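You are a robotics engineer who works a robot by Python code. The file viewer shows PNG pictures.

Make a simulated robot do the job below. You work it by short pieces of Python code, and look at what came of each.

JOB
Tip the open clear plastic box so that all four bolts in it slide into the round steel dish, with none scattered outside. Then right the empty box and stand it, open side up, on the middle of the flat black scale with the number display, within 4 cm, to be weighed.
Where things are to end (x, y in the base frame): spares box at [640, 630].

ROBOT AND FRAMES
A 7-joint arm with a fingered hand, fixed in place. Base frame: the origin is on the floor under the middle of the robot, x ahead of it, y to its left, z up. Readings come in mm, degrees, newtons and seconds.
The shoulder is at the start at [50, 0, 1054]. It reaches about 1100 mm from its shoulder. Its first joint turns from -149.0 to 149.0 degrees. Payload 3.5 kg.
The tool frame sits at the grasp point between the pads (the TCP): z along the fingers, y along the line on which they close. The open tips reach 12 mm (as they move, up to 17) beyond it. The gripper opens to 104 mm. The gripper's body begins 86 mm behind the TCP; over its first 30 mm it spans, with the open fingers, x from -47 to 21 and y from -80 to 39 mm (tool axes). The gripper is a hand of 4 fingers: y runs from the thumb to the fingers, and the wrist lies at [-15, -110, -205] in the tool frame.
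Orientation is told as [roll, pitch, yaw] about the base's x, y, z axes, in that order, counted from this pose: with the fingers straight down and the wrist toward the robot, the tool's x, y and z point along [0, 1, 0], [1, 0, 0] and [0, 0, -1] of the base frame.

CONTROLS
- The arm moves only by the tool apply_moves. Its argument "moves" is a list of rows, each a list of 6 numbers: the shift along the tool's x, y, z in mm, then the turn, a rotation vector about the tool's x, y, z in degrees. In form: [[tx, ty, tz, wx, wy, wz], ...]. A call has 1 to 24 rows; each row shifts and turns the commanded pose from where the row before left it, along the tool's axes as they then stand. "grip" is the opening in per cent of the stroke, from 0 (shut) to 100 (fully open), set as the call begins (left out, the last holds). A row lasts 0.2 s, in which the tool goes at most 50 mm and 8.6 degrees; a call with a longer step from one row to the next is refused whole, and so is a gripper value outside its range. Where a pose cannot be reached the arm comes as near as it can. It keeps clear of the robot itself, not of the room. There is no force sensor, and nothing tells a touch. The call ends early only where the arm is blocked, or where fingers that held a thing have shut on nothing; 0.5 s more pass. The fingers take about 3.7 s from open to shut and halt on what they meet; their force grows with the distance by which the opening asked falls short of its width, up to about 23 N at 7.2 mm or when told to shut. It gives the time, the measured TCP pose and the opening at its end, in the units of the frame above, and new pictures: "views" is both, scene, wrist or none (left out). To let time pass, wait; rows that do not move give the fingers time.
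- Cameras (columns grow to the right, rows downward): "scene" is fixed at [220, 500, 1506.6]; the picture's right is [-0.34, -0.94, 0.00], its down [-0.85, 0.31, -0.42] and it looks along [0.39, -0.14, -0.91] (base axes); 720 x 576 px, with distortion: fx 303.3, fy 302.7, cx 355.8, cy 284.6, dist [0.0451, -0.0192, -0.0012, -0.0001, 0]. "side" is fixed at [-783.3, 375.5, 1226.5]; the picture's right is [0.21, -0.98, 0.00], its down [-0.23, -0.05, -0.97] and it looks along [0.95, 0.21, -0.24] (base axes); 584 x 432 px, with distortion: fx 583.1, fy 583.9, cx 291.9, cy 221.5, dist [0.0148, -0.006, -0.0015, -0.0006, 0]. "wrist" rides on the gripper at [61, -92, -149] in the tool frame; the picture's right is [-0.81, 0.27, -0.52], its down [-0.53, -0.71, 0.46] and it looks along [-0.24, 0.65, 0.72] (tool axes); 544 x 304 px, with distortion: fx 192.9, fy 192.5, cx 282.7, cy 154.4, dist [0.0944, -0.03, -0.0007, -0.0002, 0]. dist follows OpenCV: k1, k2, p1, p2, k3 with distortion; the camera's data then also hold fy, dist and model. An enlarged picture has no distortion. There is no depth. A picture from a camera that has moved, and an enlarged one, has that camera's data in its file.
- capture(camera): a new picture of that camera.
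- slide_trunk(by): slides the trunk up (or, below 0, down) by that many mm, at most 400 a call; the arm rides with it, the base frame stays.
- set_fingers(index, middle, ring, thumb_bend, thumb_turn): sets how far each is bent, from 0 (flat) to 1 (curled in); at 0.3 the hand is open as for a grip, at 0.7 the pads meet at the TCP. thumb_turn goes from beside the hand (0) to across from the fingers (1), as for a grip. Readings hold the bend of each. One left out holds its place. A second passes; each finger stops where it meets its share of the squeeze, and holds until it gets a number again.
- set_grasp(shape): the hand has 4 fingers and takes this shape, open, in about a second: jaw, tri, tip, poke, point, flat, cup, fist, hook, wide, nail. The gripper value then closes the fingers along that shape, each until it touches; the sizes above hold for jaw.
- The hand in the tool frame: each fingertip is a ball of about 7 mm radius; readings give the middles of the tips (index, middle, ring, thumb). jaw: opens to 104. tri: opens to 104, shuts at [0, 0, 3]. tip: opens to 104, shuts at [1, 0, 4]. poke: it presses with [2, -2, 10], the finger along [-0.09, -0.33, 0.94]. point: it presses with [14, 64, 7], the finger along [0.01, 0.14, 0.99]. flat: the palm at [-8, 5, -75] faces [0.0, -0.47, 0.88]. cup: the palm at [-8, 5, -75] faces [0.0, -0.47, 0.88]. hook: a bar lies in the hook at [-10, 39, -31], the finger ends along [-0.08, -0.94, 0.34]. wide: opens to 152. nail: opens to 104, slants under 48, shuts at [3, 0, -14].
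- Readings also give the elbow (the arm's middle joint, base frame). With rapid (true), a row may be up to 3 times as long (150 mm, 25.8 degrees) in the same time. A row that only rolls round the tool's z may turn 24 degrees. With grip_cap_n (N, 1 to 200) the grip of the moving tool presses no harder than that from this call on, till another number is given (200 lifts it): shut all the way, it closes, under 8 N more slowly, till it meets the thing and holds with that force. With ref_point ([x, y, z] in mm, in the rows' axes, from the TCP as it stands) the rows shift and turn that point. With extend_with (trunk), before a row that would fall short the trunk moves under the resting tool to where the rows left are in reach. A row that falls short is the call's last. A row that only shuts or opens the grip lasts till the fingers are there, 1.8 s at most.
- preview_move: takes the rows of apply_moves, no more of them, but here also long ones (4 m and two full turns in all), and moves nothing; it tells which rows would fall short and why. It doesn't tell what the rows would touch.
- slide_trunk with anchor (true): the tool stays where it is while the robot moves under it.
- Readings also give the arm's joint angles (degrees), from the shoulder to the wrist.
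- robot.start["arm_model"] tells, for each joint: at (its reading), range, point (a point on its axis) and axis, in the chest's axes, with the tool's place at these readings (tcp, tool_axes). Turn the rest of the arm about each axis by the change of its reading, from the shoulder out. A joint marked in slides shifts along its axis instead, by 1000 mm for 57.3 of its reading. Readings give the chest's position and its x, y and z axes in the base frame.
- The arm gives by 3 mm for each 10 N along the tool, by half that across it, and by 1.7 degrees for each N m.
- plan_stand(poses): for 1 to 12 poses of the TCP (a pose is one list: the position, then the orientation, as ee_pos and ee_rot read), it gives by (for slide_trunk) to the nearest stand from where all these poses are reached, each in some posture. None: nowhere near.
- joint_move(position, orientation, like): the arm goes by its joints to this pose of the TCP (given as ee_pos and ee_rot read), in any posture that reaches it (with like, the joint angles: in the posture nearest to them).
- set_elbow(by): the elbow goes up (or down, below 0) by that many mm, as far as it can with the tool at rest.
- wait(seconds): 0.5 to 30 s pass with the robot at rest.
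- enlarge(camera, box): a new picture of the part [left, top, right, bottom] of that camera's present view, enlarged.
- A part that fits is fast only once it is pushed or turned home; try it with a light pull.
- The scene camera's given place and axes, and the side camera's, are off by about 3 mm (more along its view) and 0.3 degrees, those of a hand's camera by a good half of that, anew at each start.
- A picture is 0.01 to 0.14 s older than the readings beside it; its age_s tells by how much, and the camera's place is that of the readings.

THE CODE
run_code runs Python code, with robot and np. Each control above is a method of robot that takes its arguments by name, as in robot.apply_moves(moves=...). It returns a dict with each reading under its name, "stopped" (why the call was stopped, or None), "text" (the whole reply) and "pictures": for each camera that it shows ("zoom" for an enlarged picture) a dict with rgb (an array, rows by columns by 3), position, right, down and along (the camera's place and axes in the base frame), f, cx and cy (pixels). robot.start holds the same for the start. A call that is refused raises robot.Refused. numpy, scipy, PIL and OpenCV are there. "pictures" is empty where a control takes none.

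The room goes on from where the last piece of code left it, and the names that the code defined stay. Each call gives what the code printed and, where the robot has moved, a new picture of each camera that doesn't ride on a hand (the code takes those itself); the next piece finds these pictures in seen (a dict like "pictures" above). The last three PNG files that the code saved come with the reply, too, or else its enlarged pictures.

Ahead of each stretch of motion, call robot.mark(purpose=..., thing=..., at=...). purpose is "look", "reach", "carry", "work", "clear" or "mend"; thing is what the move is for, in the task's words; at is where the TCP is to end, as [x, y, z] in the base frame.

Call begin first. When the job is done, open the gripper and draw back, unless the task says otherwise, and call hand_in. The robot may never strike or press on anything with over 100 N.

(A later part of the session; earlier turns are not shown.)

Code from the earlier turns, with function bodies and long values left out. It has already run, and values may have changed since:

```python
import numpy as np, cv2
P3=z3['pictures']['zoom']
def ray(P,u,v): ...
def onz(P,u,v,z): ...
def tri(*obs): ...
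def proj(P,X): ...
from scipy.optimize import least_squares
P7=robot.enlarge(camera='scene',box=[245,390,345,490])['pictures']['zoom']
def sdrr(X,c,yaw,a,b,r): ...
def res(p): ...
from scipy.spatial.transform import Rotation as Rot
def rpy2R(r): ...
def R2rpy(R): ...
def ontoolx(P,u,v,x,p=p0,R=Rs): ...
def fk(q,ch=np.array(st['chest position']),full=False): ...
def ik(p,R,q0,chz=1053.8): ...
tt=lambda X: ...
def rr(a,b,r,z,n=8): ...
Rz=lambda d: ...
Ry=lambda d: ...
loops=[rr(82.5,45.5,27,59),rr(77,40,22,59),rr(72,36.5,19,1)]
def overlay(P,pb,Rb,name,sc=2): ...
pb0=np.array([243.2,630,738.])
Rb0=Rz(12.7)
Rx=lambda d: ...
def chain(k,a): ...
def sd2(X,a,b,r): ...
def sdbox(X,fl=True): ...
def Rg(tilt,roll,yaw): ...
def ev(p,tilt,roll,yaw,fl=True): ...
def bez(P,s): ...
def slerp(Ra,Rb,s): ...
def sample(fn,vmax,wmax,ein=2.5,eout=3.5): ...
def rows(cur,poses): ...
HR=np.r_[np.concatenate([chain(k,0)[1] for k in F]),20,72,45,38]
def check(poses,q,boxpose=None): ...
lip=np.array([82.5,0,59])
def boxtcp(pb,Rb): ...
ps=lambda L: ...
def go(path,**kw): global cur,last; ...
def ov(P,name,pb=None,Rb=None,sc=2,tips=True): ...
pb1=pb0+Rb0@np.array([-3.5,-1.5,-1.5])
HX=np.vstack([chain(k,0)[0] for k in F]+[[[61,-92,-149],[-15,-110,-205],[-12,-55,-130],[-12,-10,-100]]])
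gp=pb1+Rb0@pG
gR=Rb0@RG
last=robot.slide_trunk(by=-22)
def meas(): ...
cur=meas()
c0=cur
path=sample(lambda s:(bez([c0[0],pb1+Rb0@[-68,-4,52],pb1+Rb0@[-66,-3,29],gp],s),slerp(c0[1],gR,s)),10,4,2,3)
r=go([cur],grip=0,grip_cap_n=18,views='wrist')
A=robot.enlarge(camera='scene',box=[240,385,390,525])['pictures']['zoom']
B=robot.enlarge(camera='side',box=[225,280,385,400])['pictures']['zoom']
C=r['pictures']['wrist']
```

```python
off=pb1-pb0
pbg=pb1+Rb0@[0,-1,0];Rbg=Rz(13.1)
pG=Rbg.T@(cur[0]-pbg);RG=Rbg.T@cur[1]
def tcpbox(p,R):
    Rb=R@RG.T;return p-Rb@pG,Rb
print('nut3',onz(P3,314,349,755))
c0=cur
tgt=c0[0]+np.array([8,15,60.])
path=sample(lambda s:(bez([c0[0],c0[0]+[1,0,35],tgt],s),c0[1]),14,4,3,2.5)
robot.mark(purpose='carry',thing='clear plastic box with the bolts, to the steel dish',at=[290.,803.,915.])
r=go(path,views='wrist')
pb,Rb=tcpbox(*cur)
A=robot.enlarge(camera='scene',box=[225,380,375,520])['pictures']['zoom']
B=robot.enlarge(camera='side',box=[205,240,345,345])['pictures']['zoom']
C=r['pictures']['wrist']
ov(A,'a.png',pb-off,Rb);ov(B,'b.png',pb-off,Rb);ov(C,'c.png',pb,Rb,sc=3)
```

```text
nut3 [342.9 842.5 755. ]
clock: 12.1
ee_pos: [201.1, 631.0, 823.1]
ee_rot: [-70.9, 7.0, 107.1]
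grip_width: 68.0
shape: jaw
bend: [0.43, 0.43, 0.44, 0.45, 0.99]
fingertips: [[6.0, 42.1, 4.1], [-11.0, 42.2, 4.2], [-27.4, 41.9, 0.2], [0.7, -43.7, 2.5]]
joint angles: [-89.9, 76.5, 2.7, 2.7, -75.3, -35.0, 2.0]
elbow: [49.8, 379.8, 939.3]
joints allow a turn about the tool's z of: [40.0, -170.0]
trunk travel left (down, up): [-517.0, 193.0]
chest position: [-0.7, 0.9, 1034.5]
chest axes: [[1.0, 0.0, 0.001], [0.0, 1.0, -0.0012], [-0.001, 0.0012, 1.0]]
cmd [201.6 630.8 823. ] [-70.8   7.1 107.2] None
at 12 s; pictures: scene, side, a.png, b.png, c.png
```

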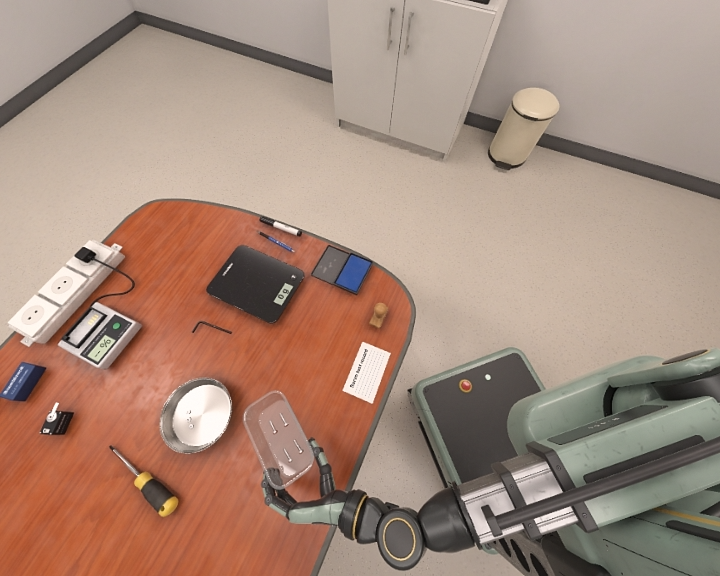

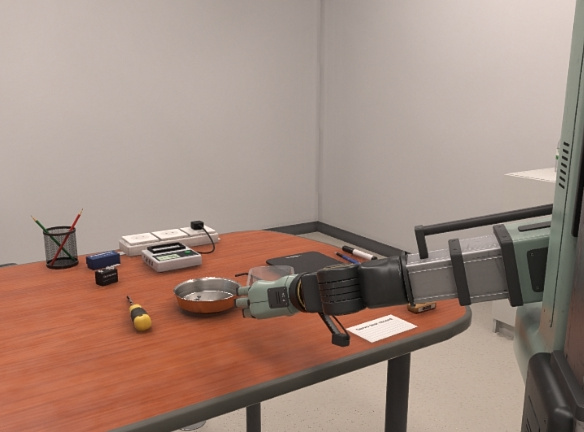

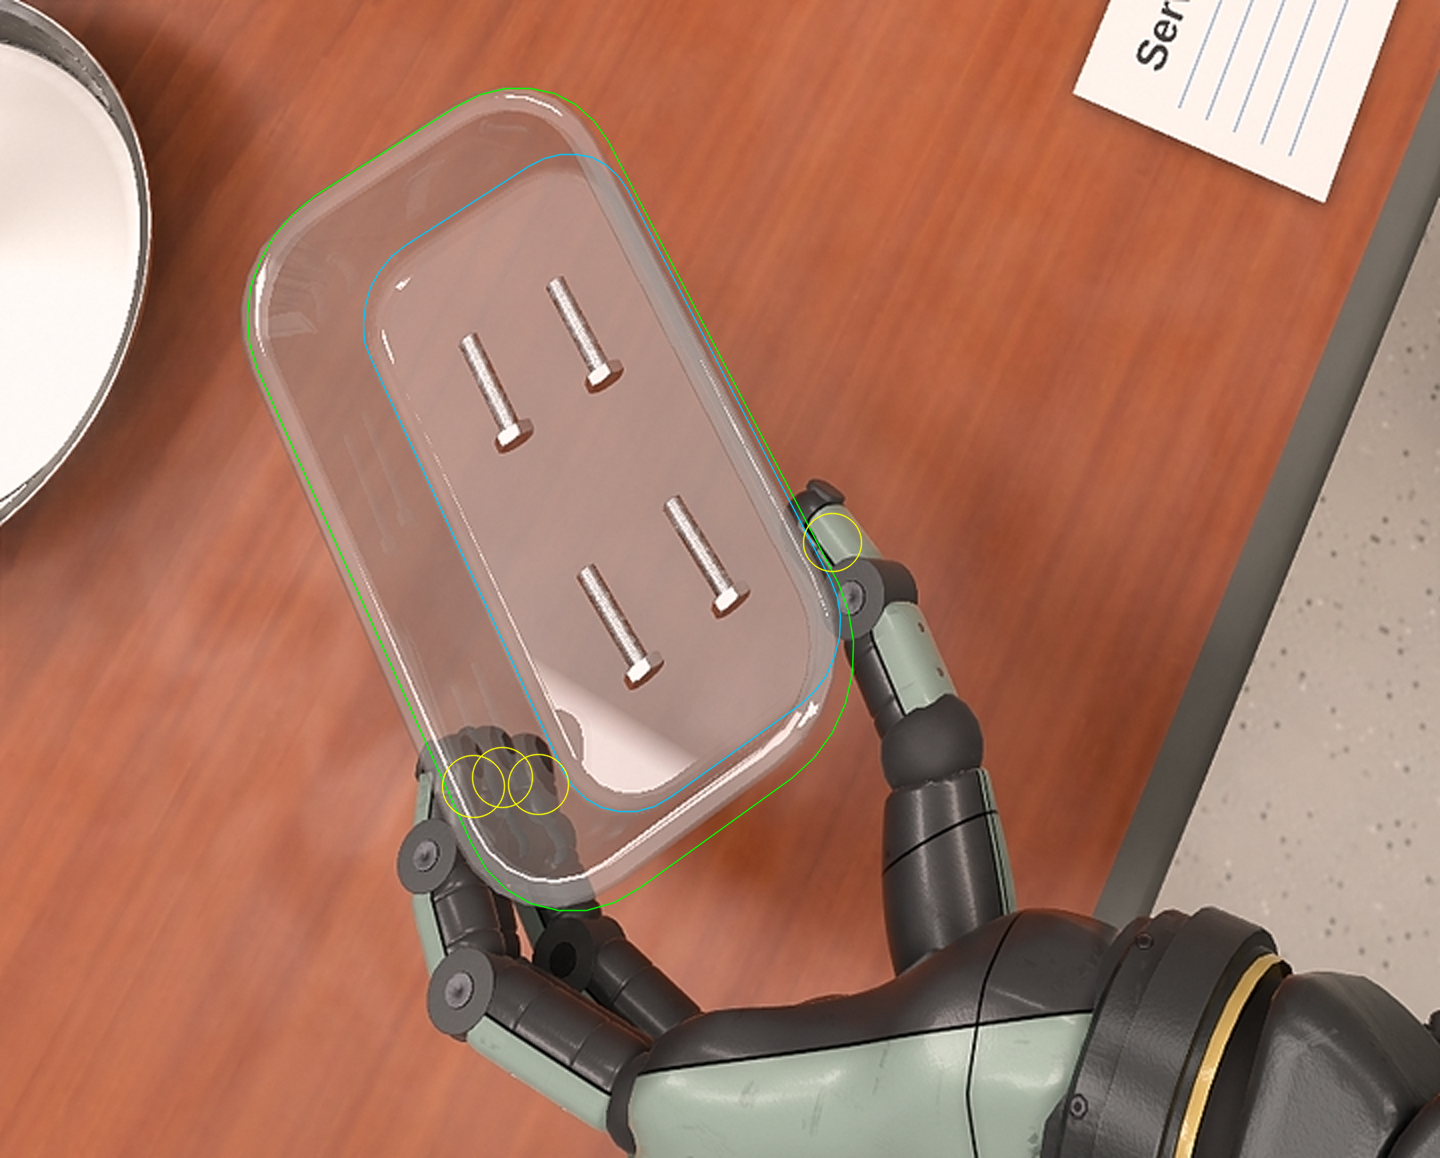

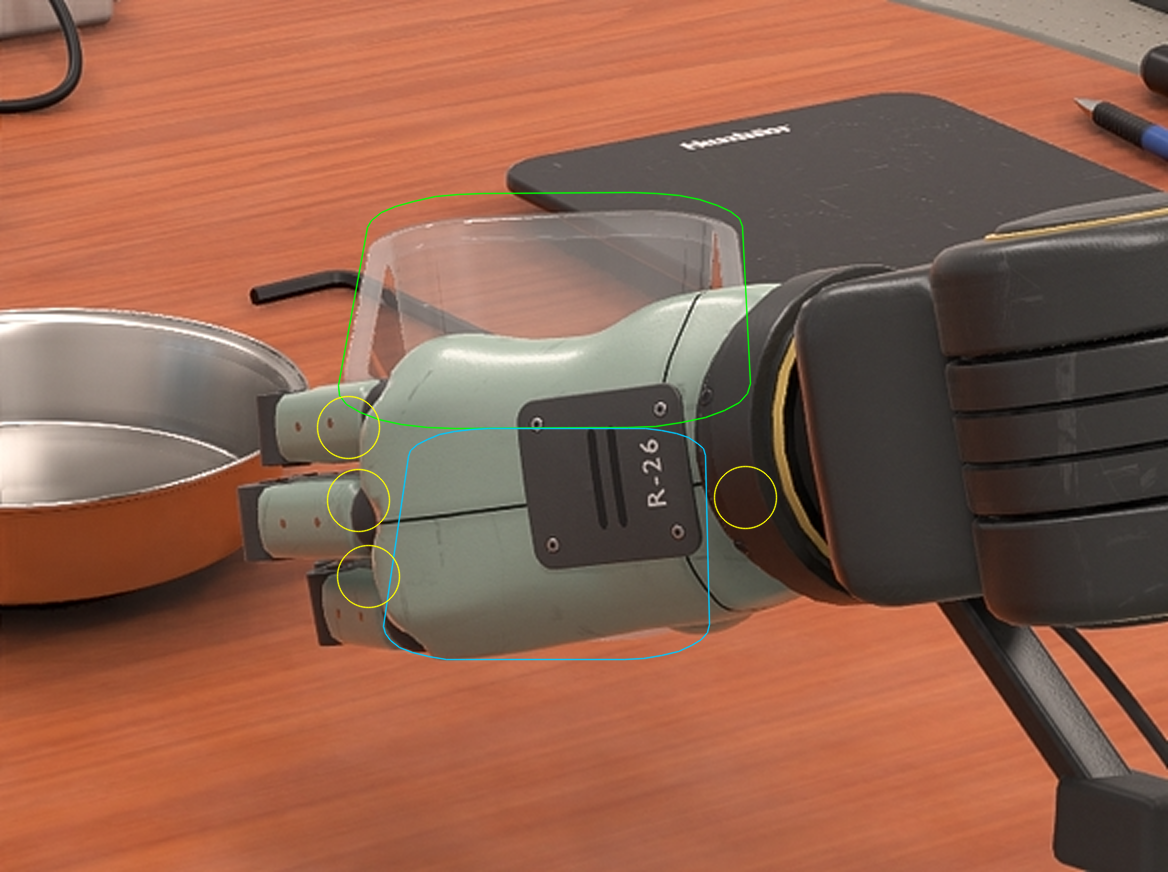

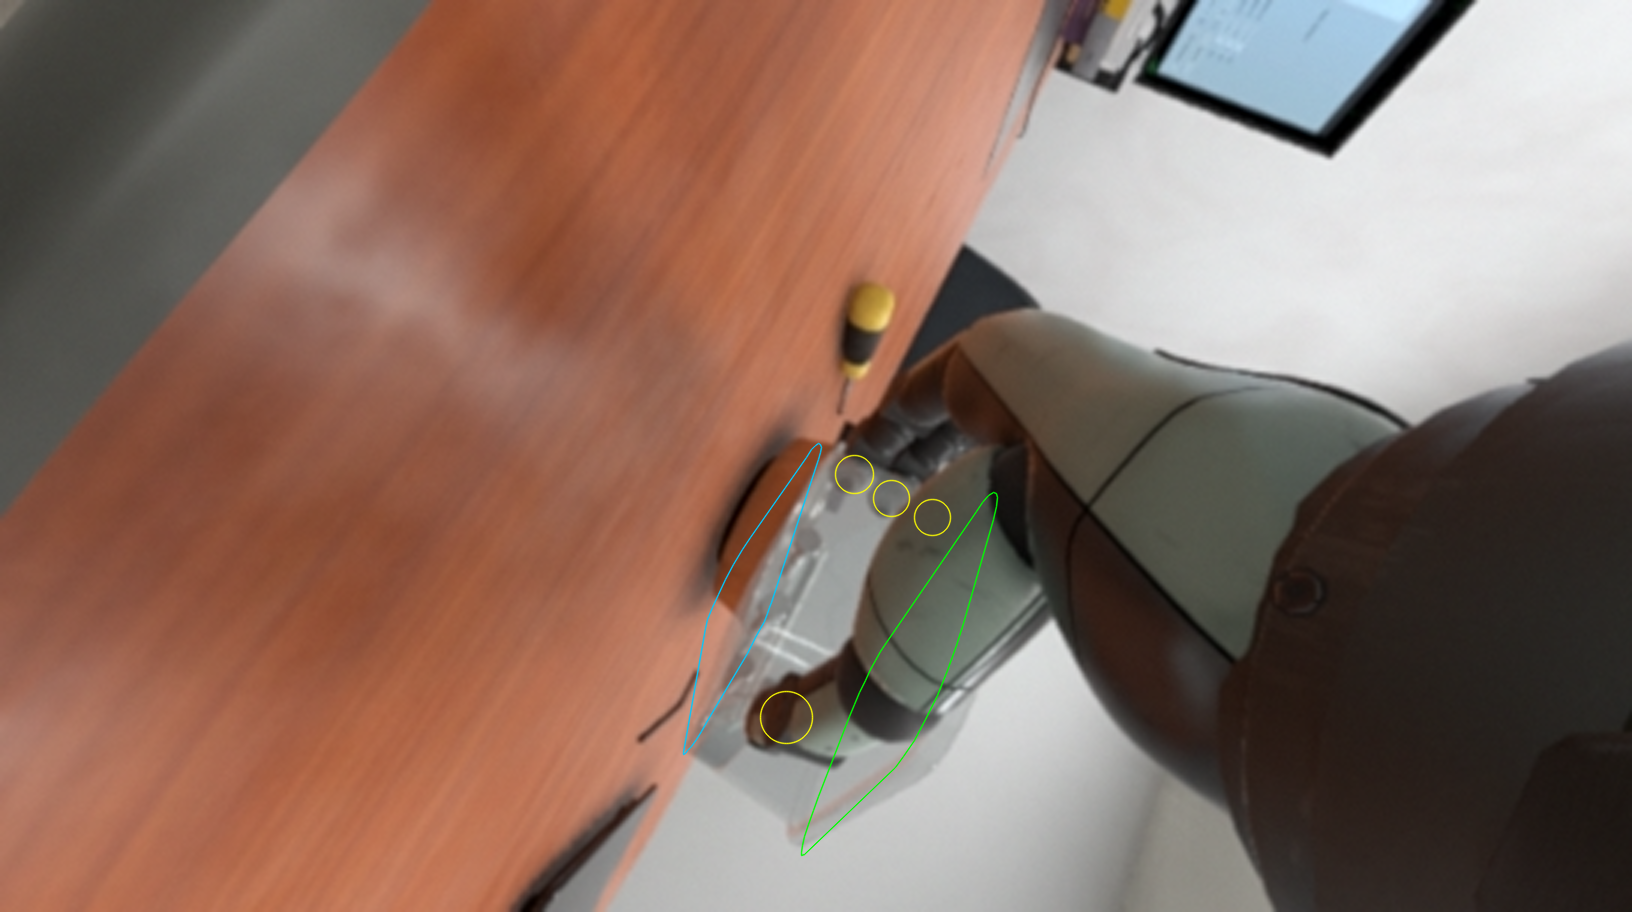

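```python
A2=robot.enlarge(camera='scene',box=[225,380,375,520])['pictures']['zoom']
B2=robot.enlarge(camera='side',box=[205,240,345,345])['pictures']['zoom']
C2=robot.capture(camera='wrist')['pictures']['wrist']
def dense(L,n=12):
    L2=np.roll(L,-1,0);return L,L2
def dloop(P,X,pts):
    a=proj(P,X);b=np.roll(a,-1,0);out=[]
    for q in pts:
        q=np.array(q,float);d=b-a;t=np.clip(((q-a)*d).sum(1)/(d*d).sum(1),0,1)
        e=q-(a+t[:,None]*d);n=np.linalg.norm(e,axis=1);j=n.argmin()
        out.append(n[j]*np.sign(d[j,0]*e[j,1]-d[j,1]*e[j,0]))
    return np.array(out)*((X.mean(0)-P['position'])@P['along'])/P['f']
sideoff=Rb0@np.array([0,-2.4,-.6])
bl=np.array([Rb0.T@(onz(P7,u,v,z)-pb0) for u,v,z in [(323,247,746),(379,209,746),(398,399,746),(455,358,746),(292,182,744),(348,146,744),(364,331,744),(422,291,744)]])
h2=lambda L:[((u+.5)/2-.5,(v+.5)/2-.5) for u,v in L]
def fitbox(pb,Rb,obs,pts=None):
    def f(x):
        p=pb+x[:3];R=Rb@Rot.from_rotvec(x[3:],degrees=True).as_matrix();out=[x*.03]
        for P,o,li,uv in obs: out.append(dloop(P,p+o+loops[li]@R.T,uv))
        if pts:
            P,o,X,uv=pts;out.append(((proj(P,p+o+X@R.T)-np.array(uv))*700/P['f']).ravel())
        return np.concatenate(out)
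    s=least_squares(f,np.zeros(6));print('delta',s.x,'rms %.2f'%np.sqrt((s.fun**2).mean()))
    return pb+s.x[:3],Rb@Rot.from_rotvec(s.x[3:],degrees=True).as_matrix()
pbf,Rbf=fitbox(pb,Rb,[(A,-off,0,h2([(505,88),(585,118),(690,320),(835,720),(700,840),(555,905),(470,850),(340,560),(241,310),(275,230),(380,155)])),(B,-off+sideoff,0,h2([(450,220),(640,210),(738,235),(370,255),(747,285),(347,370)]))],(A,-off,bl,h2([(514,435),(603,375),(643,670),(730,599),(468,338),(555,280),(586,569),(672,499)])))
ov(A2,'a.png',pbf-off,Rbf);ov(B2,'b.png',pbf-off+sideoff,Rbf);ov(C2,'c.png',pbf,Rbf,sc=3)
```

```text
delta [-1.5 -1.5 -0.6 -2.2  2.8  1.8] rms 0.72
at 12 s; pictures: a.png, b.png, c.png
```

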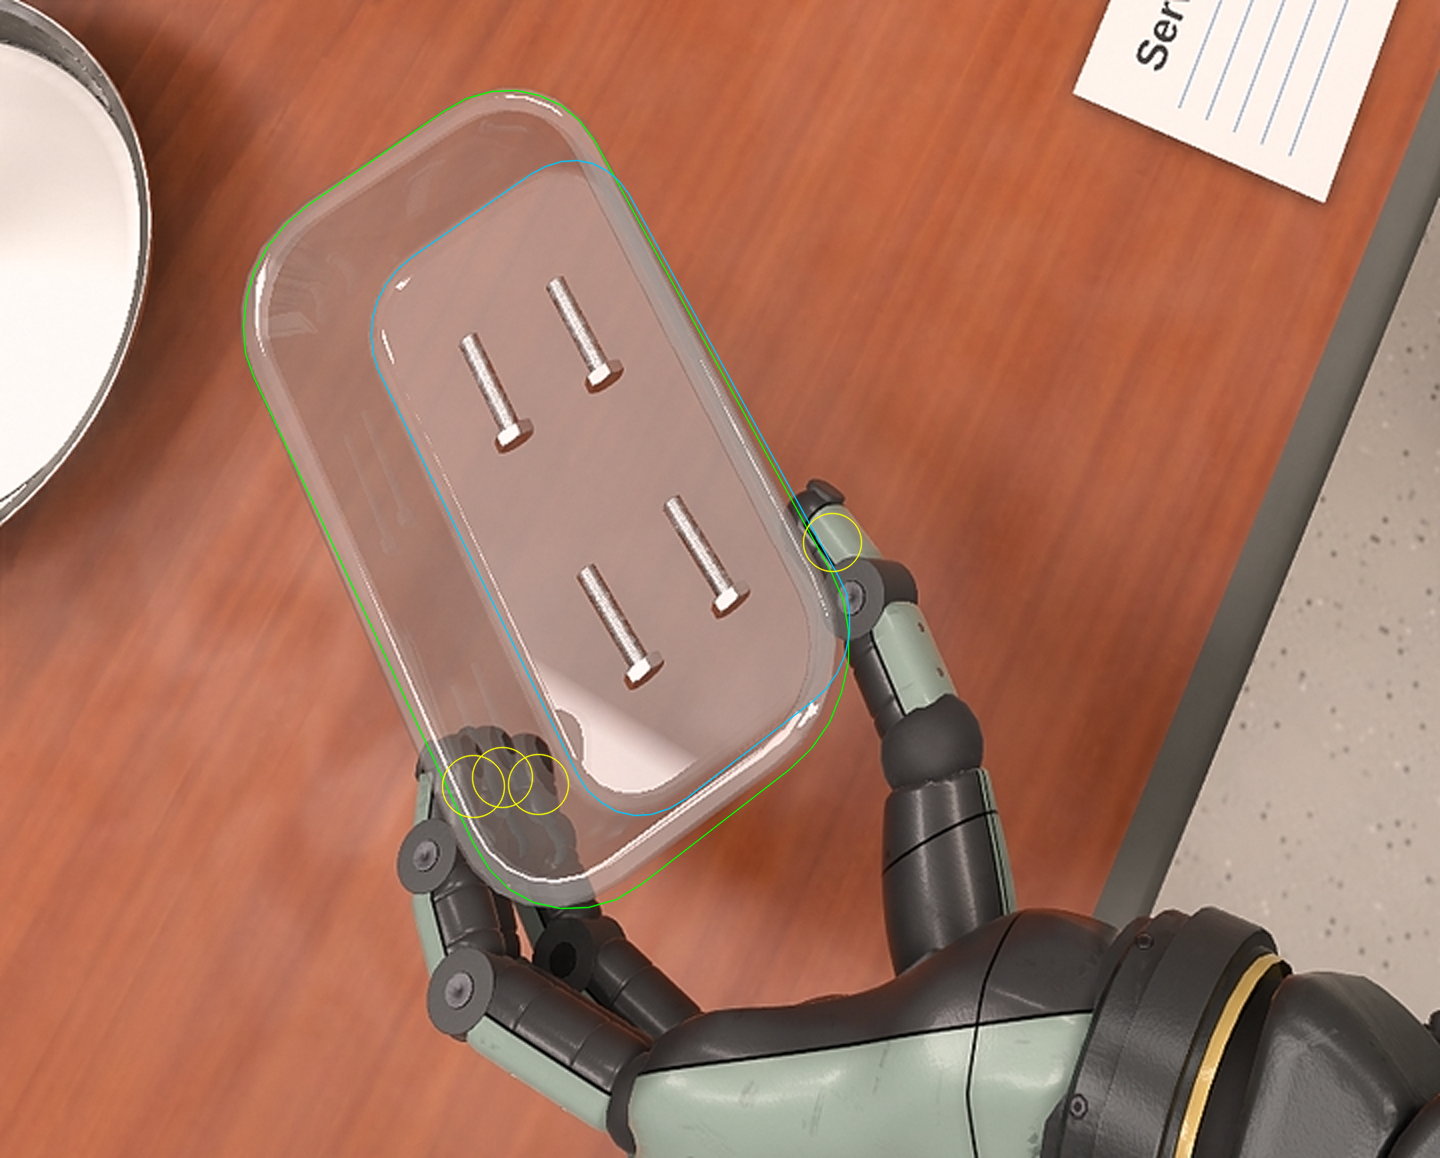

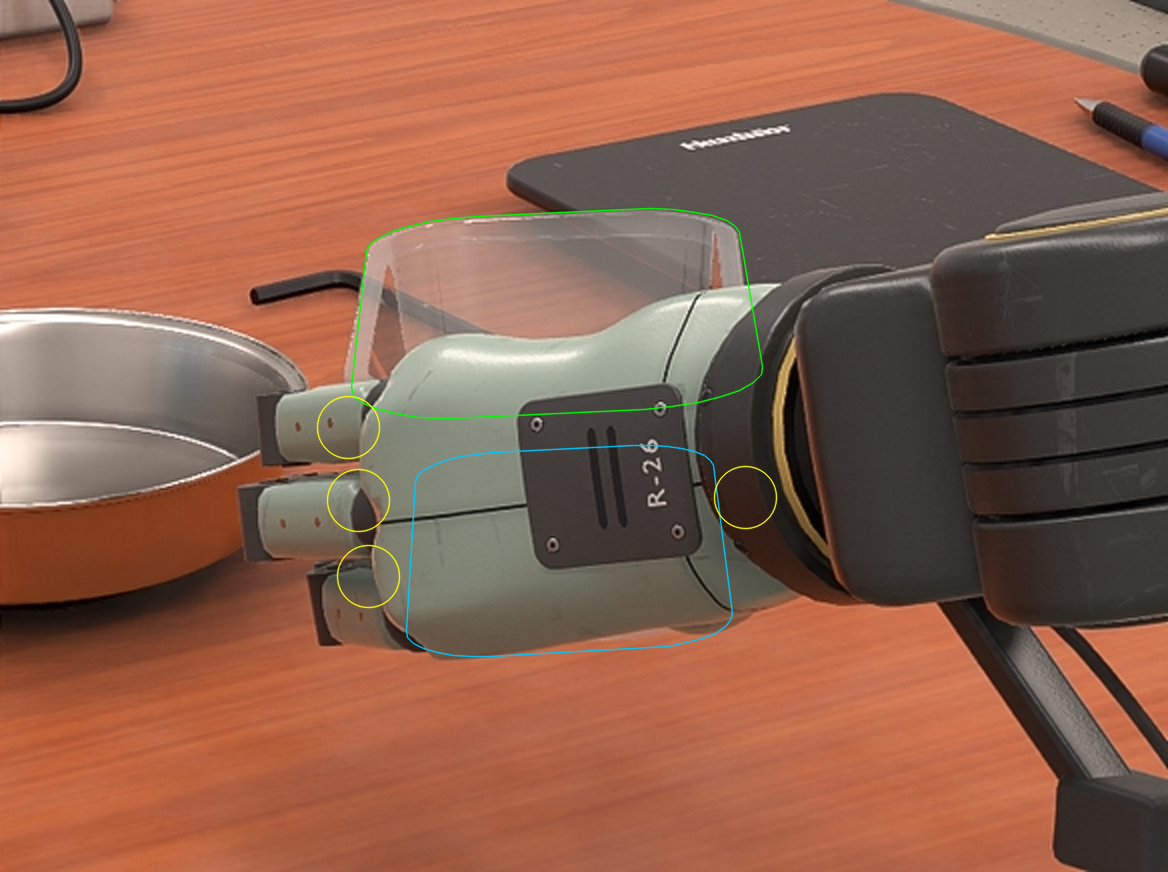

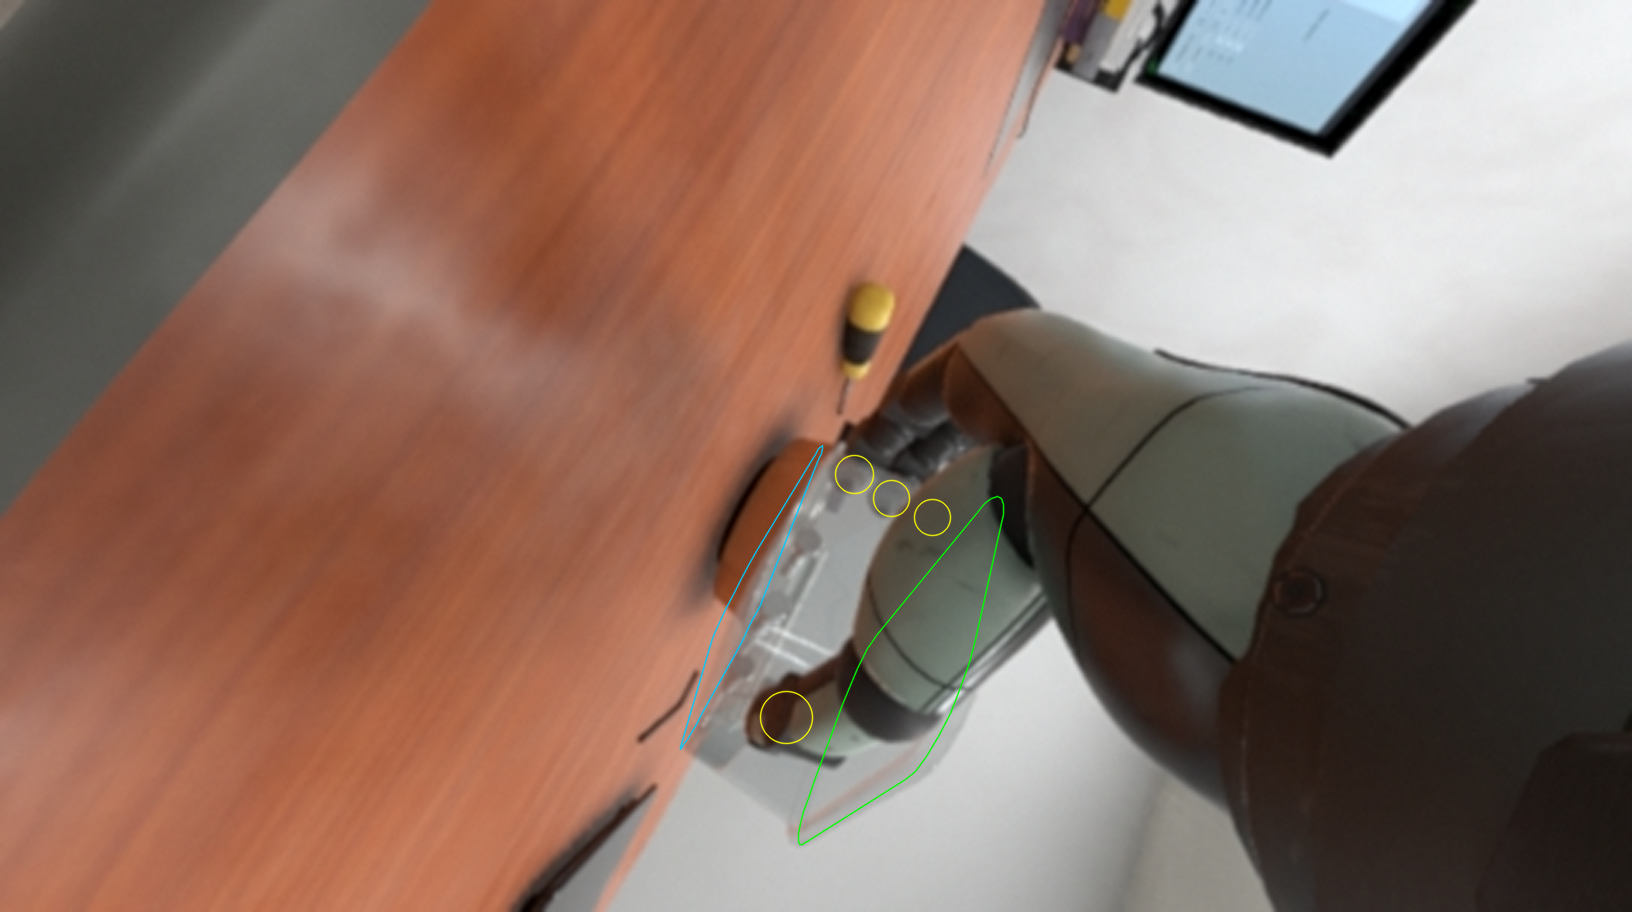

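```python
pG0,RG0=pG.copy(),RG.copy()
pG=Rbf.T@(cur[0]-pbf);RG=Rbf.T@cur[1]
dc=np.array([361,818.5,778.5])+off
YAW=-12
aim=dc+Rz(YAW)@[-12,-9,0]
BX=np.vstack([loops[0],loops[2],rr(82.5,45.5,27,54)])
e0=Rot.from_matrix(Rbf).as_euler('xyz',degrees=True);print(e0,aim)
l0=pbf+Rbf@lip;low0=(pbf+BX@Rbf.T)[:,2].min()
sm=lambda x:(lambda y:y*y*(3-2*y))(np.clip(x,0,1))
def fn(s):
    t=e0[1]+(75-e0[1])*s**1.8
    Rb=Rz(e0[2]+(-10-e0[2])*s)@Ry(t)@Rx(e0[0]*(1-s))
    a=1-(1-min(1,s/.75))**2
    l=l0+(aim-l0)*a
    pb=l-Rb@lip
    low=low0+(806-low0)*sm(s/.25)-12*sm((s-.6)/.4)
    pb[2]+=low-(pb+BX@Rb.T)[:,2].min()
    return boxtcp(pb,Rb)
path=sample(fn,24,5,3,3);print(len(path))
q=last['joint angles']
for p,R in path:
    q,e=ik(p,R,q,1034.5);pb,Rb=tcpbox(p,R)
    print(p,q,'lip',pb+Rb@lip,'tilt %.0f'%np.degrees(np.arccos(Rb[2,2])),'low %.0f'%(pb+BX@Rb.T)[:,2].min(),'hand %.0f'%((HX@R.T+p)[:,2]-HR).min())
print(robot.preview_move(moves=rows(cur,path))['text'])
```

```text
[-2.2  2.9 14.8] [344.3 810.  777. ]
22
[201.9 636.1 823.1] [-90.   76.4   2.9   2.9 -75.3 -35.2   1.9] lip [329.2 669.  850.7] tilt 4 low 792 hand 802
[202.6 649.  824.5] [-90.1  77.    3.3   3.3 -74.4 -36.1   1.3] lip [330.4 680.3 851.6] tilt 4 low 793 hand 804
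[203.5 669.1 829. ] [-90.2  78.2   3.9   3.9 -72.1 -37.6  -0.2] lip [332.3 697.6 854.4] tilt 4 low 797 hand 808
[204.2 690.8 836.2] [-90.2  79.9   4.5   4.5 -68.9 -39.3  -2.4] lip [334.3 716.1 858.5] tilt 6 low 801 hand 816
[204.8 711.9 844. ] [-90.2  81.7   5.2   5.2 -65.1 -41.1  -4.5] lip [336.2 733.9 861.8] tilt 7 low 805 hand 824
[205.4 732.7 850.3] [-90.   83.4   5.9   5.9 -60.8 -43.   -6.4] lip [338.  751.1 861.8] tilt 10 low 806 hand 830
[206.1 752.  856.9] [-89.6  85.1   6.5   6.5 -56.1 -44.9  -8.1] lip [339.6 766.4 860.5] tilt 13 low 806 hand 837
[207.2 768.7 864.2] [-89.1  86.8   7.1   7.1 -51.1 -46.8  -9.7] lip [341.  779.2 858.7] tilt 17 low 806 hand 845
[208.8 782.6 871.8] [-88.4  88.5   7.6   7.6 -46.  -48.6 -11. ] lip [342.1 789.4 856.6] tilt 21 low 806 hand 853
[211.  793.8 879.4] [-87.5  90.    8.1   8.1 -41.  -50.3 -12. ] lip [342.9 797.1 854. ] tilt 26 low 806 hand 861
[214.  802.6 886.7] [-86.5  91.5   8.4   8.4 -36.  -51.9 -12.9] lip [343.5 802.7 851.1] tilt 30 low 806 hand 869
[217.6 809.4 893.4] [-85.3  92.7   8.7   8.7 -31.1 -53.3 -13.5] lip [343.9 806.5 847.7] tilt 35 low 806 hand 876
[222.  814.3 898.8] [-84.1  93.8   9.    9.  -26.2 -54.5 -13.9] lip [344.2 808.8 843.1] tilt 39 low 805 hand 882
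[227.2 817.6 903. ] [-82.7  94.6   9.2   9.2 -21.4 -55.6 -14.2] lip [344.3 809.9 837.7] tilt 44 low 803 hand 887
[233.  819.6 906.4] [-81.2  95.3   9.4   9.4 -16.7 -56.5 -14.5] lip [344.3 810.  831.8] tilt 48 low 801 hand 891
[239.6 821.2 909.1] [-79.6  95.8   9.5   9.5 -11.9 -57.3 -14.7] lip [344.3 810.  825.7] tilt 53 low 799 hand 895
[246.9 822.3 911.2] [-78.   96.2   9.7   9.7  -7.1 -58.  -15. ] lip [344.3 810.  819.5] tilt 58 low 797 hand 898
[254.8 823.  912.8] [-76.2  96.4   9.8   9.8  -2.3 -58.7 -15.2] lip [344.3 810.  813.5] tilt 62 low 796 hand 901
[263.3 823.3 914.1] [-74.5  96.5   9.9   9.9   2.5 -59.3 -15.4] lip [344.3 810.  807.7] tilt 67 low 795 hand 903
[271.4 823.2 914.9] [-72.9  96.5  10.   10.    6.8 -59.8 -15.7] lip [344.3 810.  802.9] tilt 71 low 794 hand 904
[276.7 823.  915.4] [-71.8  96.4  10.1  10.1   9.6 -60.1 -15.8] lip [344.3 810.  800. ] tilt 74 low 794 hand 905
[278.9 822.9 915.5] [-71.4  96.4  10.1  10.1  10.7 -60.3 -15.9] lip [344.3 810.  798.9] tilt 75 low 794 hand 905
every row is in reach
fingertips at the last pose, as now bent (base frame): [[276.0, 865.0, 912.0], [293.0, 863.0, 912.0], [310.0, 862.0, 916.0], [274.0, 779.0, 912.0]]
at 12 s; pictures: scene, side
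```

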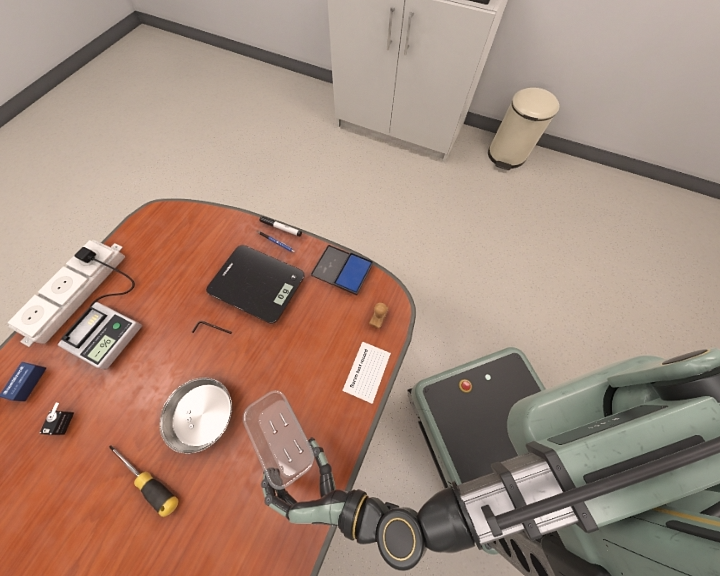

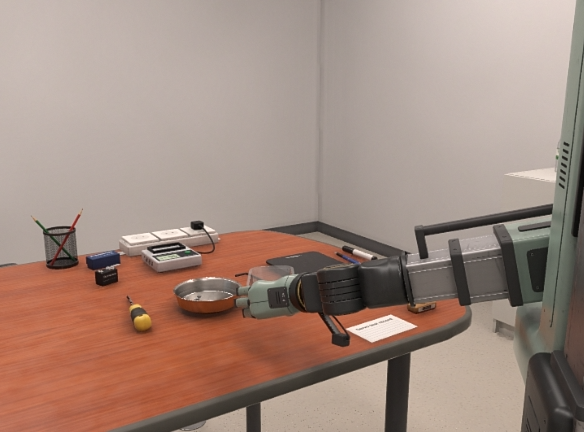

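```python
robot.mark(purpose='carry',thing='clear plastic box with the bolts, over the steel dish',at=[float(x) for x in path[-1][0]])
r=go(path,views='wrist')
pb,Rb=tcpbox(*cur)
A=robot.enlarge(camera='scene',box=[110,365,270,505])['pictures']['zoom']
B=robot.enlarge(camera='side',box=[120,195,290,325])['pictures']['zoom']
C=r['pictures']['wrist']
ov(A,'a.png',pb-off,Rb);ov(B,'b.png',pb-off+sideoff,Rb);ov(C,'c.png',pb,Rb,sc=3)
```

```text
clock: 16.9
ee_pos: [278.6, 822.7, 915.7]
ee_rot: [0.9, -0.4, 85.1]
grip_width: 68.9
shape: jaw
bend: [0.44, 0.43, 0.44, 0.44, 0.99]
fingertips: [[5.5, 40.9, 3.5], [-11.0, 42.2, 4.2], [-27.3, 43.0, -0.3], [0.1, -44.3, 2.6]]
joint angles: [-71.3, 96.7, 10.1, 10.1, 10.5, -60.5, -15.7]
elbow: [256.3, 614.9, 1109.0]
joints allow a turn about the tool's z of: [110.0, -70.0]
trunk travel left (down, up): [-517.0, 193.0]
chest position: [-0.4, 1.3, 1034.5]
chest axes: [[1.0, 0.0, 0.0007], [0.0, 1.0, -0.0016], [-0.0007, 0.0016, 1.0]]
cmd [278.9 822.9 915.5] [ 1.1 -0.6 85.4] None
at 17 s; pictures: scene, side, a.png, b.png, c.png
```

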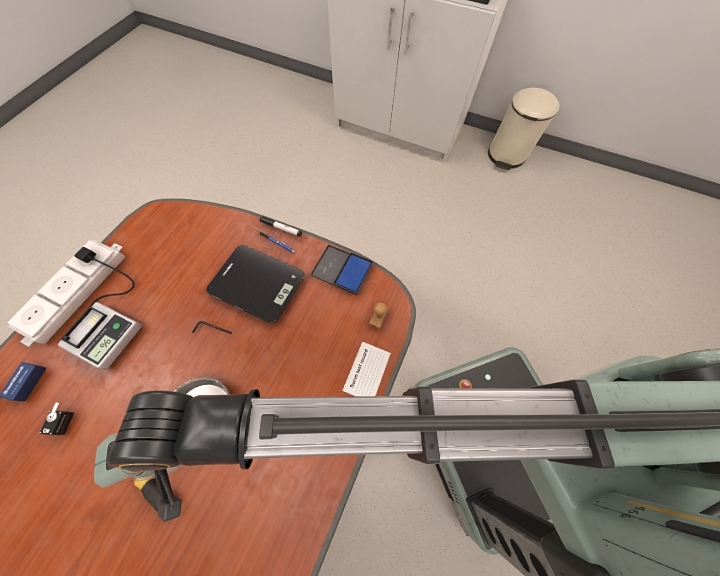

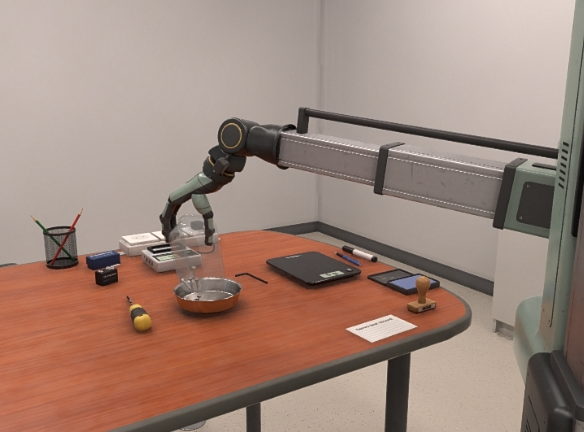

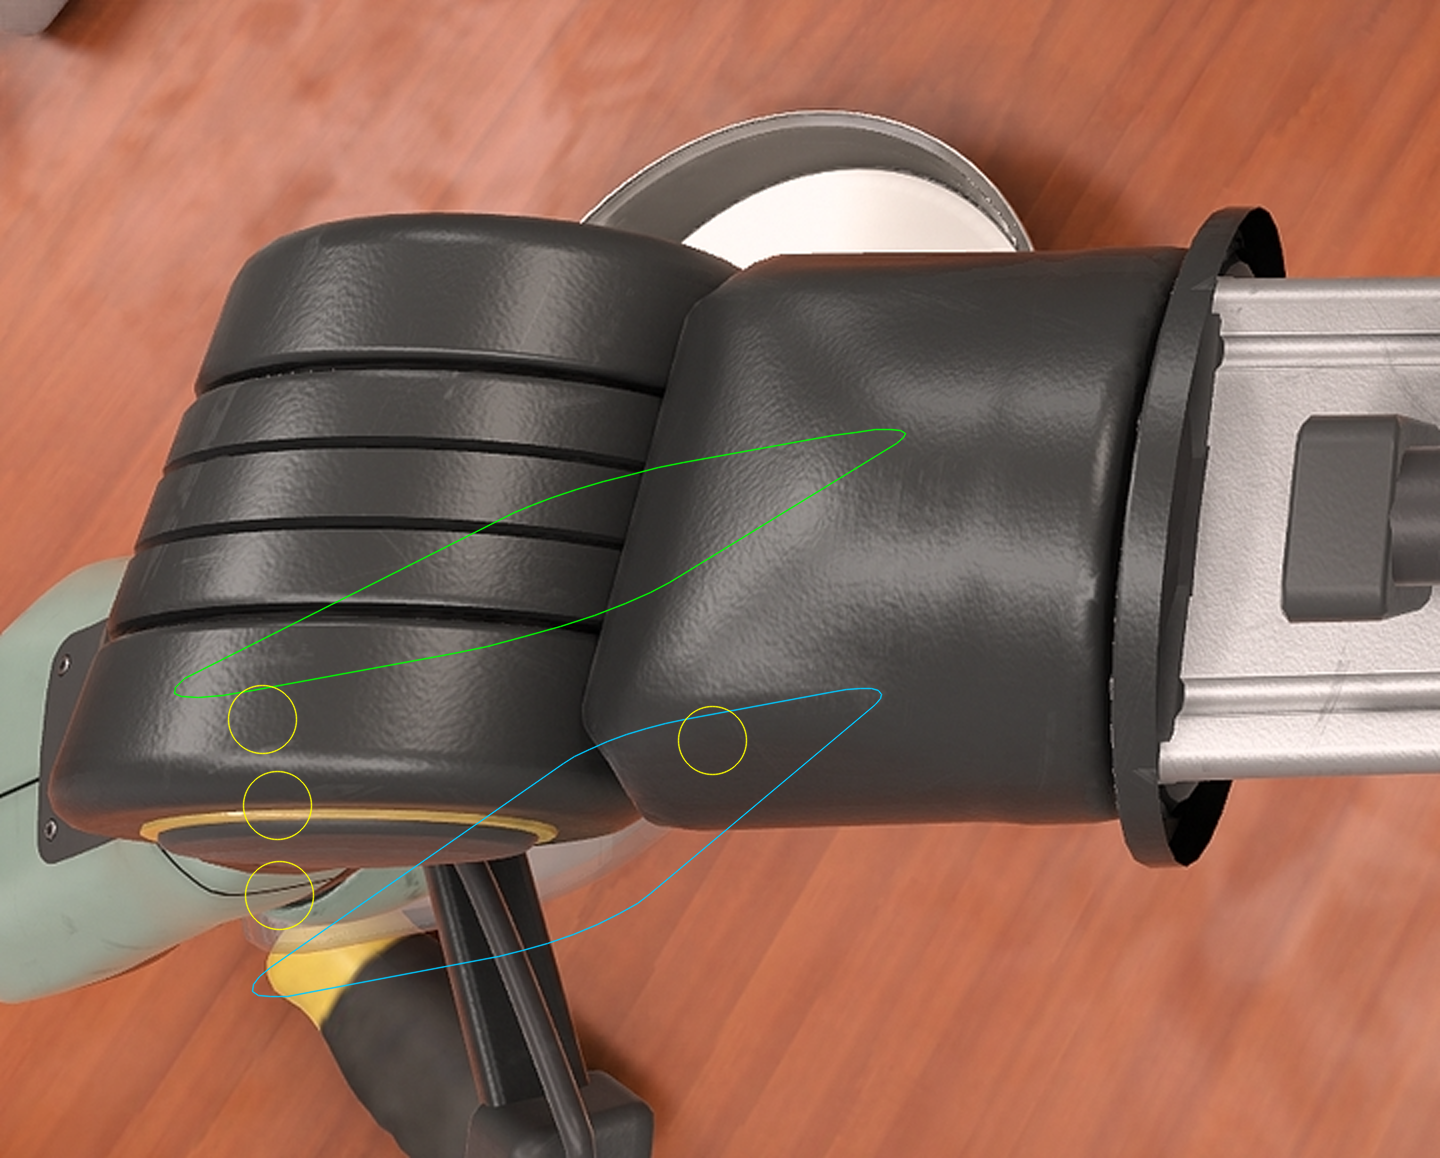

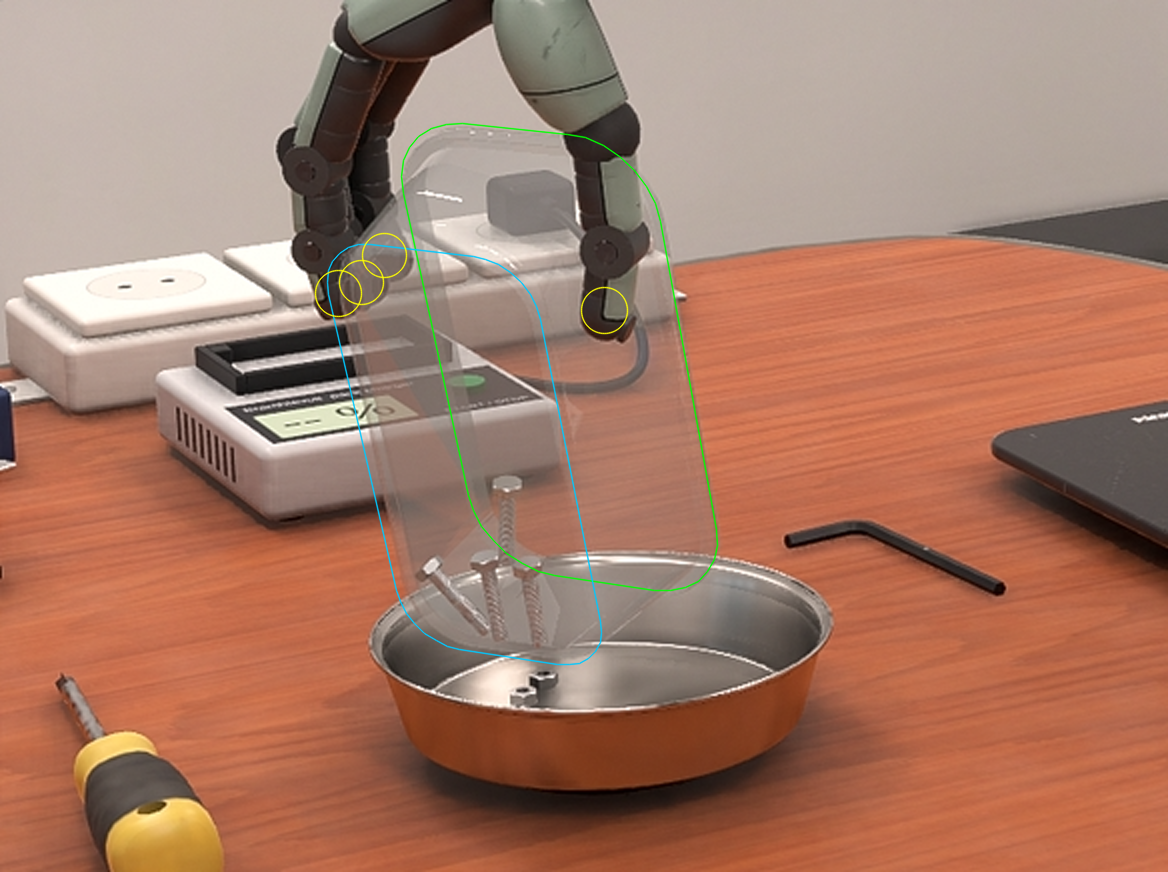

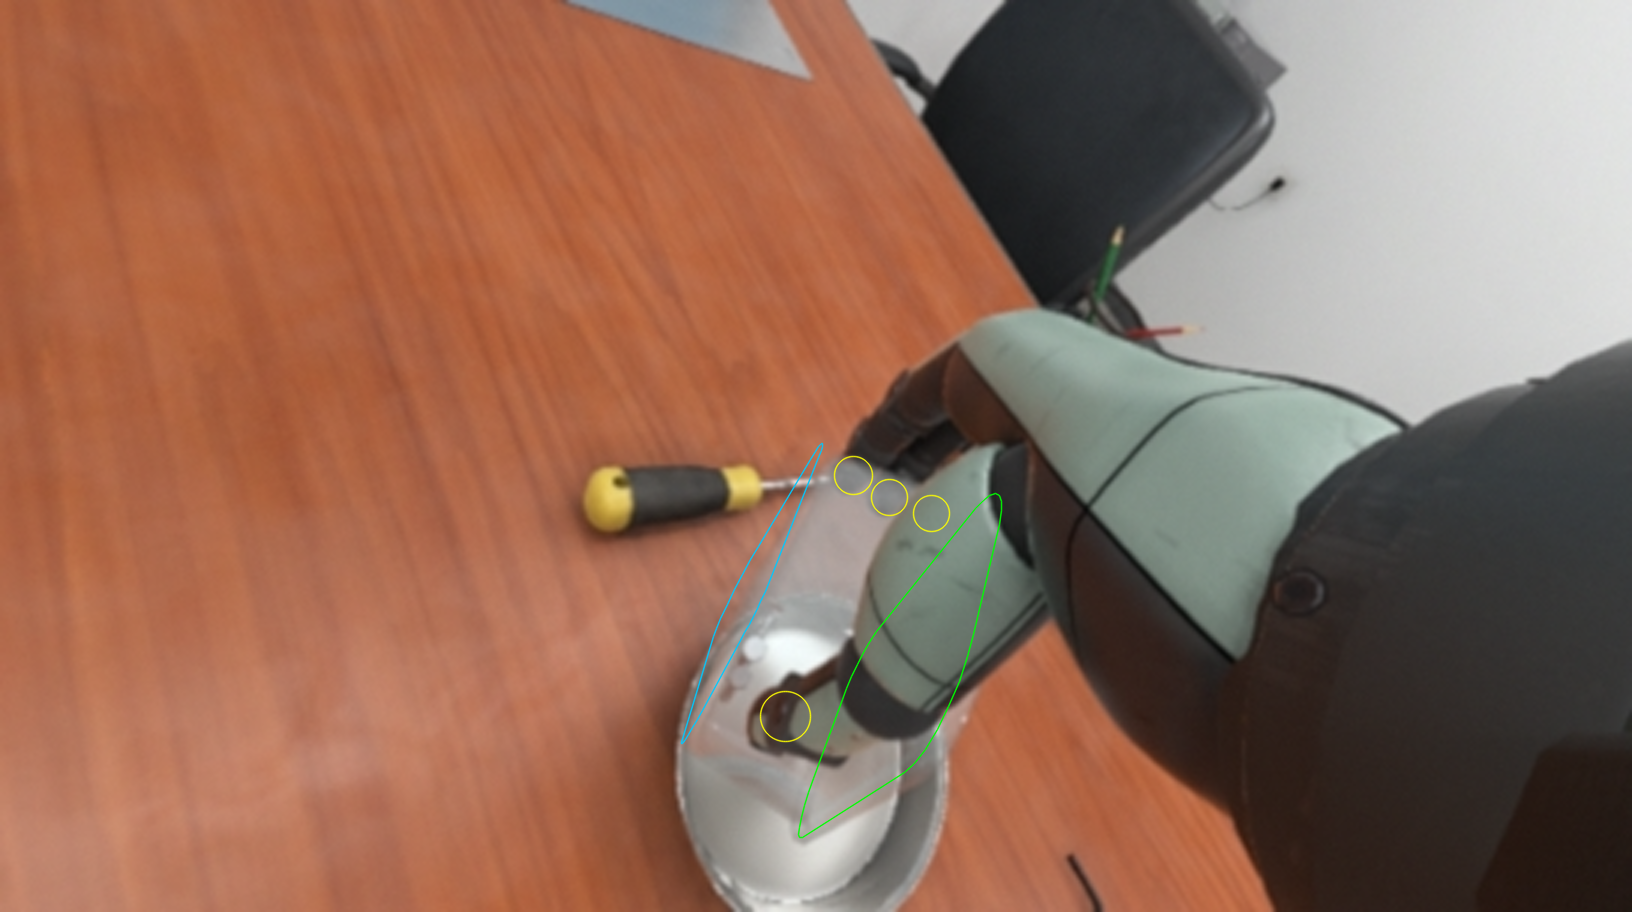

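```python
from scipy.interpolate import PchipInterpolator as PC
th=np.linspace(0,2*np.pi,180)
rimpts=np.vstack([dc+np.c_[r_*np.cos(th),r_*np.sin(th),0*th] for r_ in (70,75)])
l0=pb+Rb@lip
fz=PC([75,82,90,100,110,125,140],[l0[2],785,776,773,774,778,784])
fu=PC([75,85,100,125,140],[-12,-19,-19,-15,-12])
fy=PC([75,125,140],[-10,-15,-17])
def pour(t):
    Rb=Rz(float(fy(t)))@Ry(t);l=dc+Rz(YAW)@[float(fu(t)),-9,0];l[2]=fz(t)
    return boxtcp(l-Rb@lip,Rb)
path=sample(lambda s:pour(75+47*s),24,2.5,2,3);print(len(path))
def rep(path):
    q=last['joint angles']
    for p,R in path:
        q,e=ik(p,R,q,1034.5);pb,Rb=tcpbox(p,R);X=(rimpts-pb)@Rb
        d=np.hypot(np.maximum(sdbox(X),0),np.maximum(-X[:,2],0))
        print(p,q,'lip',pb+Rb@lip,'tilt %.0f'%np.degrees(np.arccos(Rb[2,2])),'low %.0f'%(pb+BX@Rb.T)[:,2].min(),'rim %.1f'%d.min(),'hand %.0f'%((HX@R.T+p)[:,2]-HR).min(),'cam',p+R@[61,-92,-149])
    print(robot.preview_move(moves=rows(cur,path))['text'])
rep(path)
```

```text
22
[279.8 822.8 914.5] [-71.1  96.3  10.1  10.1  11.6 -60.3 -16. ] lip [343.5 810.1 796.9] tilt 76 low 793 rim 15.7 hand 904 cam [ 216.2  734.  1064.4]
[282.  822.7 912.3] [-70.4  96.   10.2  10.2  13.8 -60.4 -16.4] lip [341.6 810.5 792.5] tilt 78 low 791 rim 13.3 hand 901 cam [ 223.4  733.1 1063.7]
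[284.9 822.4 910.1] [-69.6  95.7  10.2  10.2  16.4 -60.6 -16.8] lip [339.5 811.  787.9] tilt 80 low 787 rim 11.4 hand 899 cam [ 232.2  731.9 1063.1]
[288.5 822.  908.6] [-68.8  95.4  10.2  10.2  19.  -60.9 -17.2] lip [338.  811.3 784.2] tilt 83 low 784 rim 10.1 hand 897 cam [ 241.7  730.5 1063. ]
[293.  821.3 907.3] [-67.9  95.1  10.3  10.3  21.6 -61.2 -17.7] lip [337.5 811.4 780.9] tilt 85 low 780 rim 9.2 hand 896 cam [ 252.2  728.8 1062.7]
[298.2 820.4 906.3] [-66.9  94.8  10.4  10.4  24.2 -61.5 -18.2] lip [337.5 811.4 778.1] tilt 87 low 778 rim 8.3 hand 895 cam [ 263.4  726.8 1062.5]
[303.5 819.6 905.9] [-66.   94.5  10.4  10.4  26.7 -62.  -18.6] lip [337.5 811.4 776.2] tilt 90 low 776 rim 8.3 hand 894 cam [ 274.6  724.8 1062.7]
[308.8 818.6 906.1] [-65.   94.3  10.5  10.5  29.3 -62.5 -19. ] lip [337.5 811.4 775.1] tilt 92 low 775 rim 9.0 hand 893 cam [ 285.9  722.7 1063.2]
[314.1 817.6 906.3] [-64.1  94.   10.6  10.6  31.8 -63.  -19.3] lip [337.5 811.4 774.1] tilt 94 low 774 rim 9.9 hand 892 cam [ 297.2  720.5 1063.3]
[319.5 816.6 906.4] [-63.2  93.7  10.6  10.6  34.2 -63.5 -19.6] lip [337.5 811.4 773.4] tilt 97 low 773 rim 11.1 hand 891 cam [ 308.5  718.2 1063.2]
[324.9 815.5 906.7] [-62.3  93.4  10.7  10.7  36.7 -64.1 -19.9] lip [337.5 811.4 773. ] tilt 99 low 773 rim 12.5 hand 891 cam [ 319.8  715.8 1063. ]
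[330.3 814.4 907.2] [-61.4  93.   10.8  10.8  39.1 -64.6 -20.1] lip [337.5 811.4 773. ] tilt 101 low 773 rim 14.3 hand 891 cam [ 331.1  713.3 1062.6]
[335.9 813.2 907.5] [-60.6  92.7  10.9  10.9  41.4 -65.2 -20.3] lip [337.6 811.4 773.2] tilt 104 low 773 rim 16.2 hand 890 cam [ 342.5  710.7 1062. ]
[341.5 811.9 907.8] [-59.7  92.3  11.   11.   43.8 -65.8 -20.5] lip [337.9 811.3 773.5] tilt 106 low 773 rim 18.2 hand 889 cam [ 353.8  708.  1060.9]
[347.2 810.6 907.8] [-58.9  91.9  11.   11.   46.1 -66.3 -20.6] lip [338.2 811.3 773.8] tilt 109 low 774 rim 18.9 hand 889 cam [ 365.2  705.2 1059.4]
[353.  809.2 907.7] [-58.1  91.5  11.1  11.1  48.4 -66.9 -20.8] lip [338.6 811.2 774.1] tilt 111 low 774 rim 19.4 hand 888 cam [ 376.5  702.3 1057.4]
[358.7 807.7 907.5] [-57.3  91.   11.2  11.2  50.7 -67.5 -20.9] lip [339.  811.1 774.6] tilt 113 low 775 rim 19.8 hand 887 cam [ 387.7  699.3 1055.1]
[364.5 806.2 907.1] [-56.5  90.5  11.3  11.3  52.9 -68.  -20.9] lip [339.5 811.  775.2] tilt 116 low 775 rim 20.3 hand 886 cam [ 398.8  696.2 1052.4]
[370.2 804.7 906.6] [-55.7  90.   11.4  11.4  55.2 -68.6 -21. ] lip [340.  810.9 775.8] tilt 118 low 776 rim 20.6 hand 885 cam [ 409.7  693.  1049.3]
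[375.3 803.2 906. ] [-55.1  89.6  11.4  11.4  57.2 -69.1 -21. ] lip [340.4 810.8 776.4] tilt 120 low 776 rim 20.9 hand 883 cam [ 419.4  690.1 1046.1]
[378.4 802.3 905.5] [-54.7  89.2  11.5  11.5  58.4 -69.4 -21. ] lip [340.7 810.7 776.9] tilt 121 low 777 rim 21.1 hand 883 cam [ 425.4  688.3 1044. ]
[379.7 801.9 905.3] [-54.5  89.1  11.5  11.5  58.9 -69.5 -21. ] lip [340.8 810.7 777. ] tilt 122 low 777 rim 21.2 hand 882 cam [ 427.9  687.5 1043.1]
every row is in reach
fingertips at the last pose, as now bent (base frame): [[381.0, 842.0, 911.0], [392.0, 842.0, 898.0], [406.0, 840.0, 889.0], [368.0, 759.0, 900.0]]
at 17 s; pictures: scene, side
```

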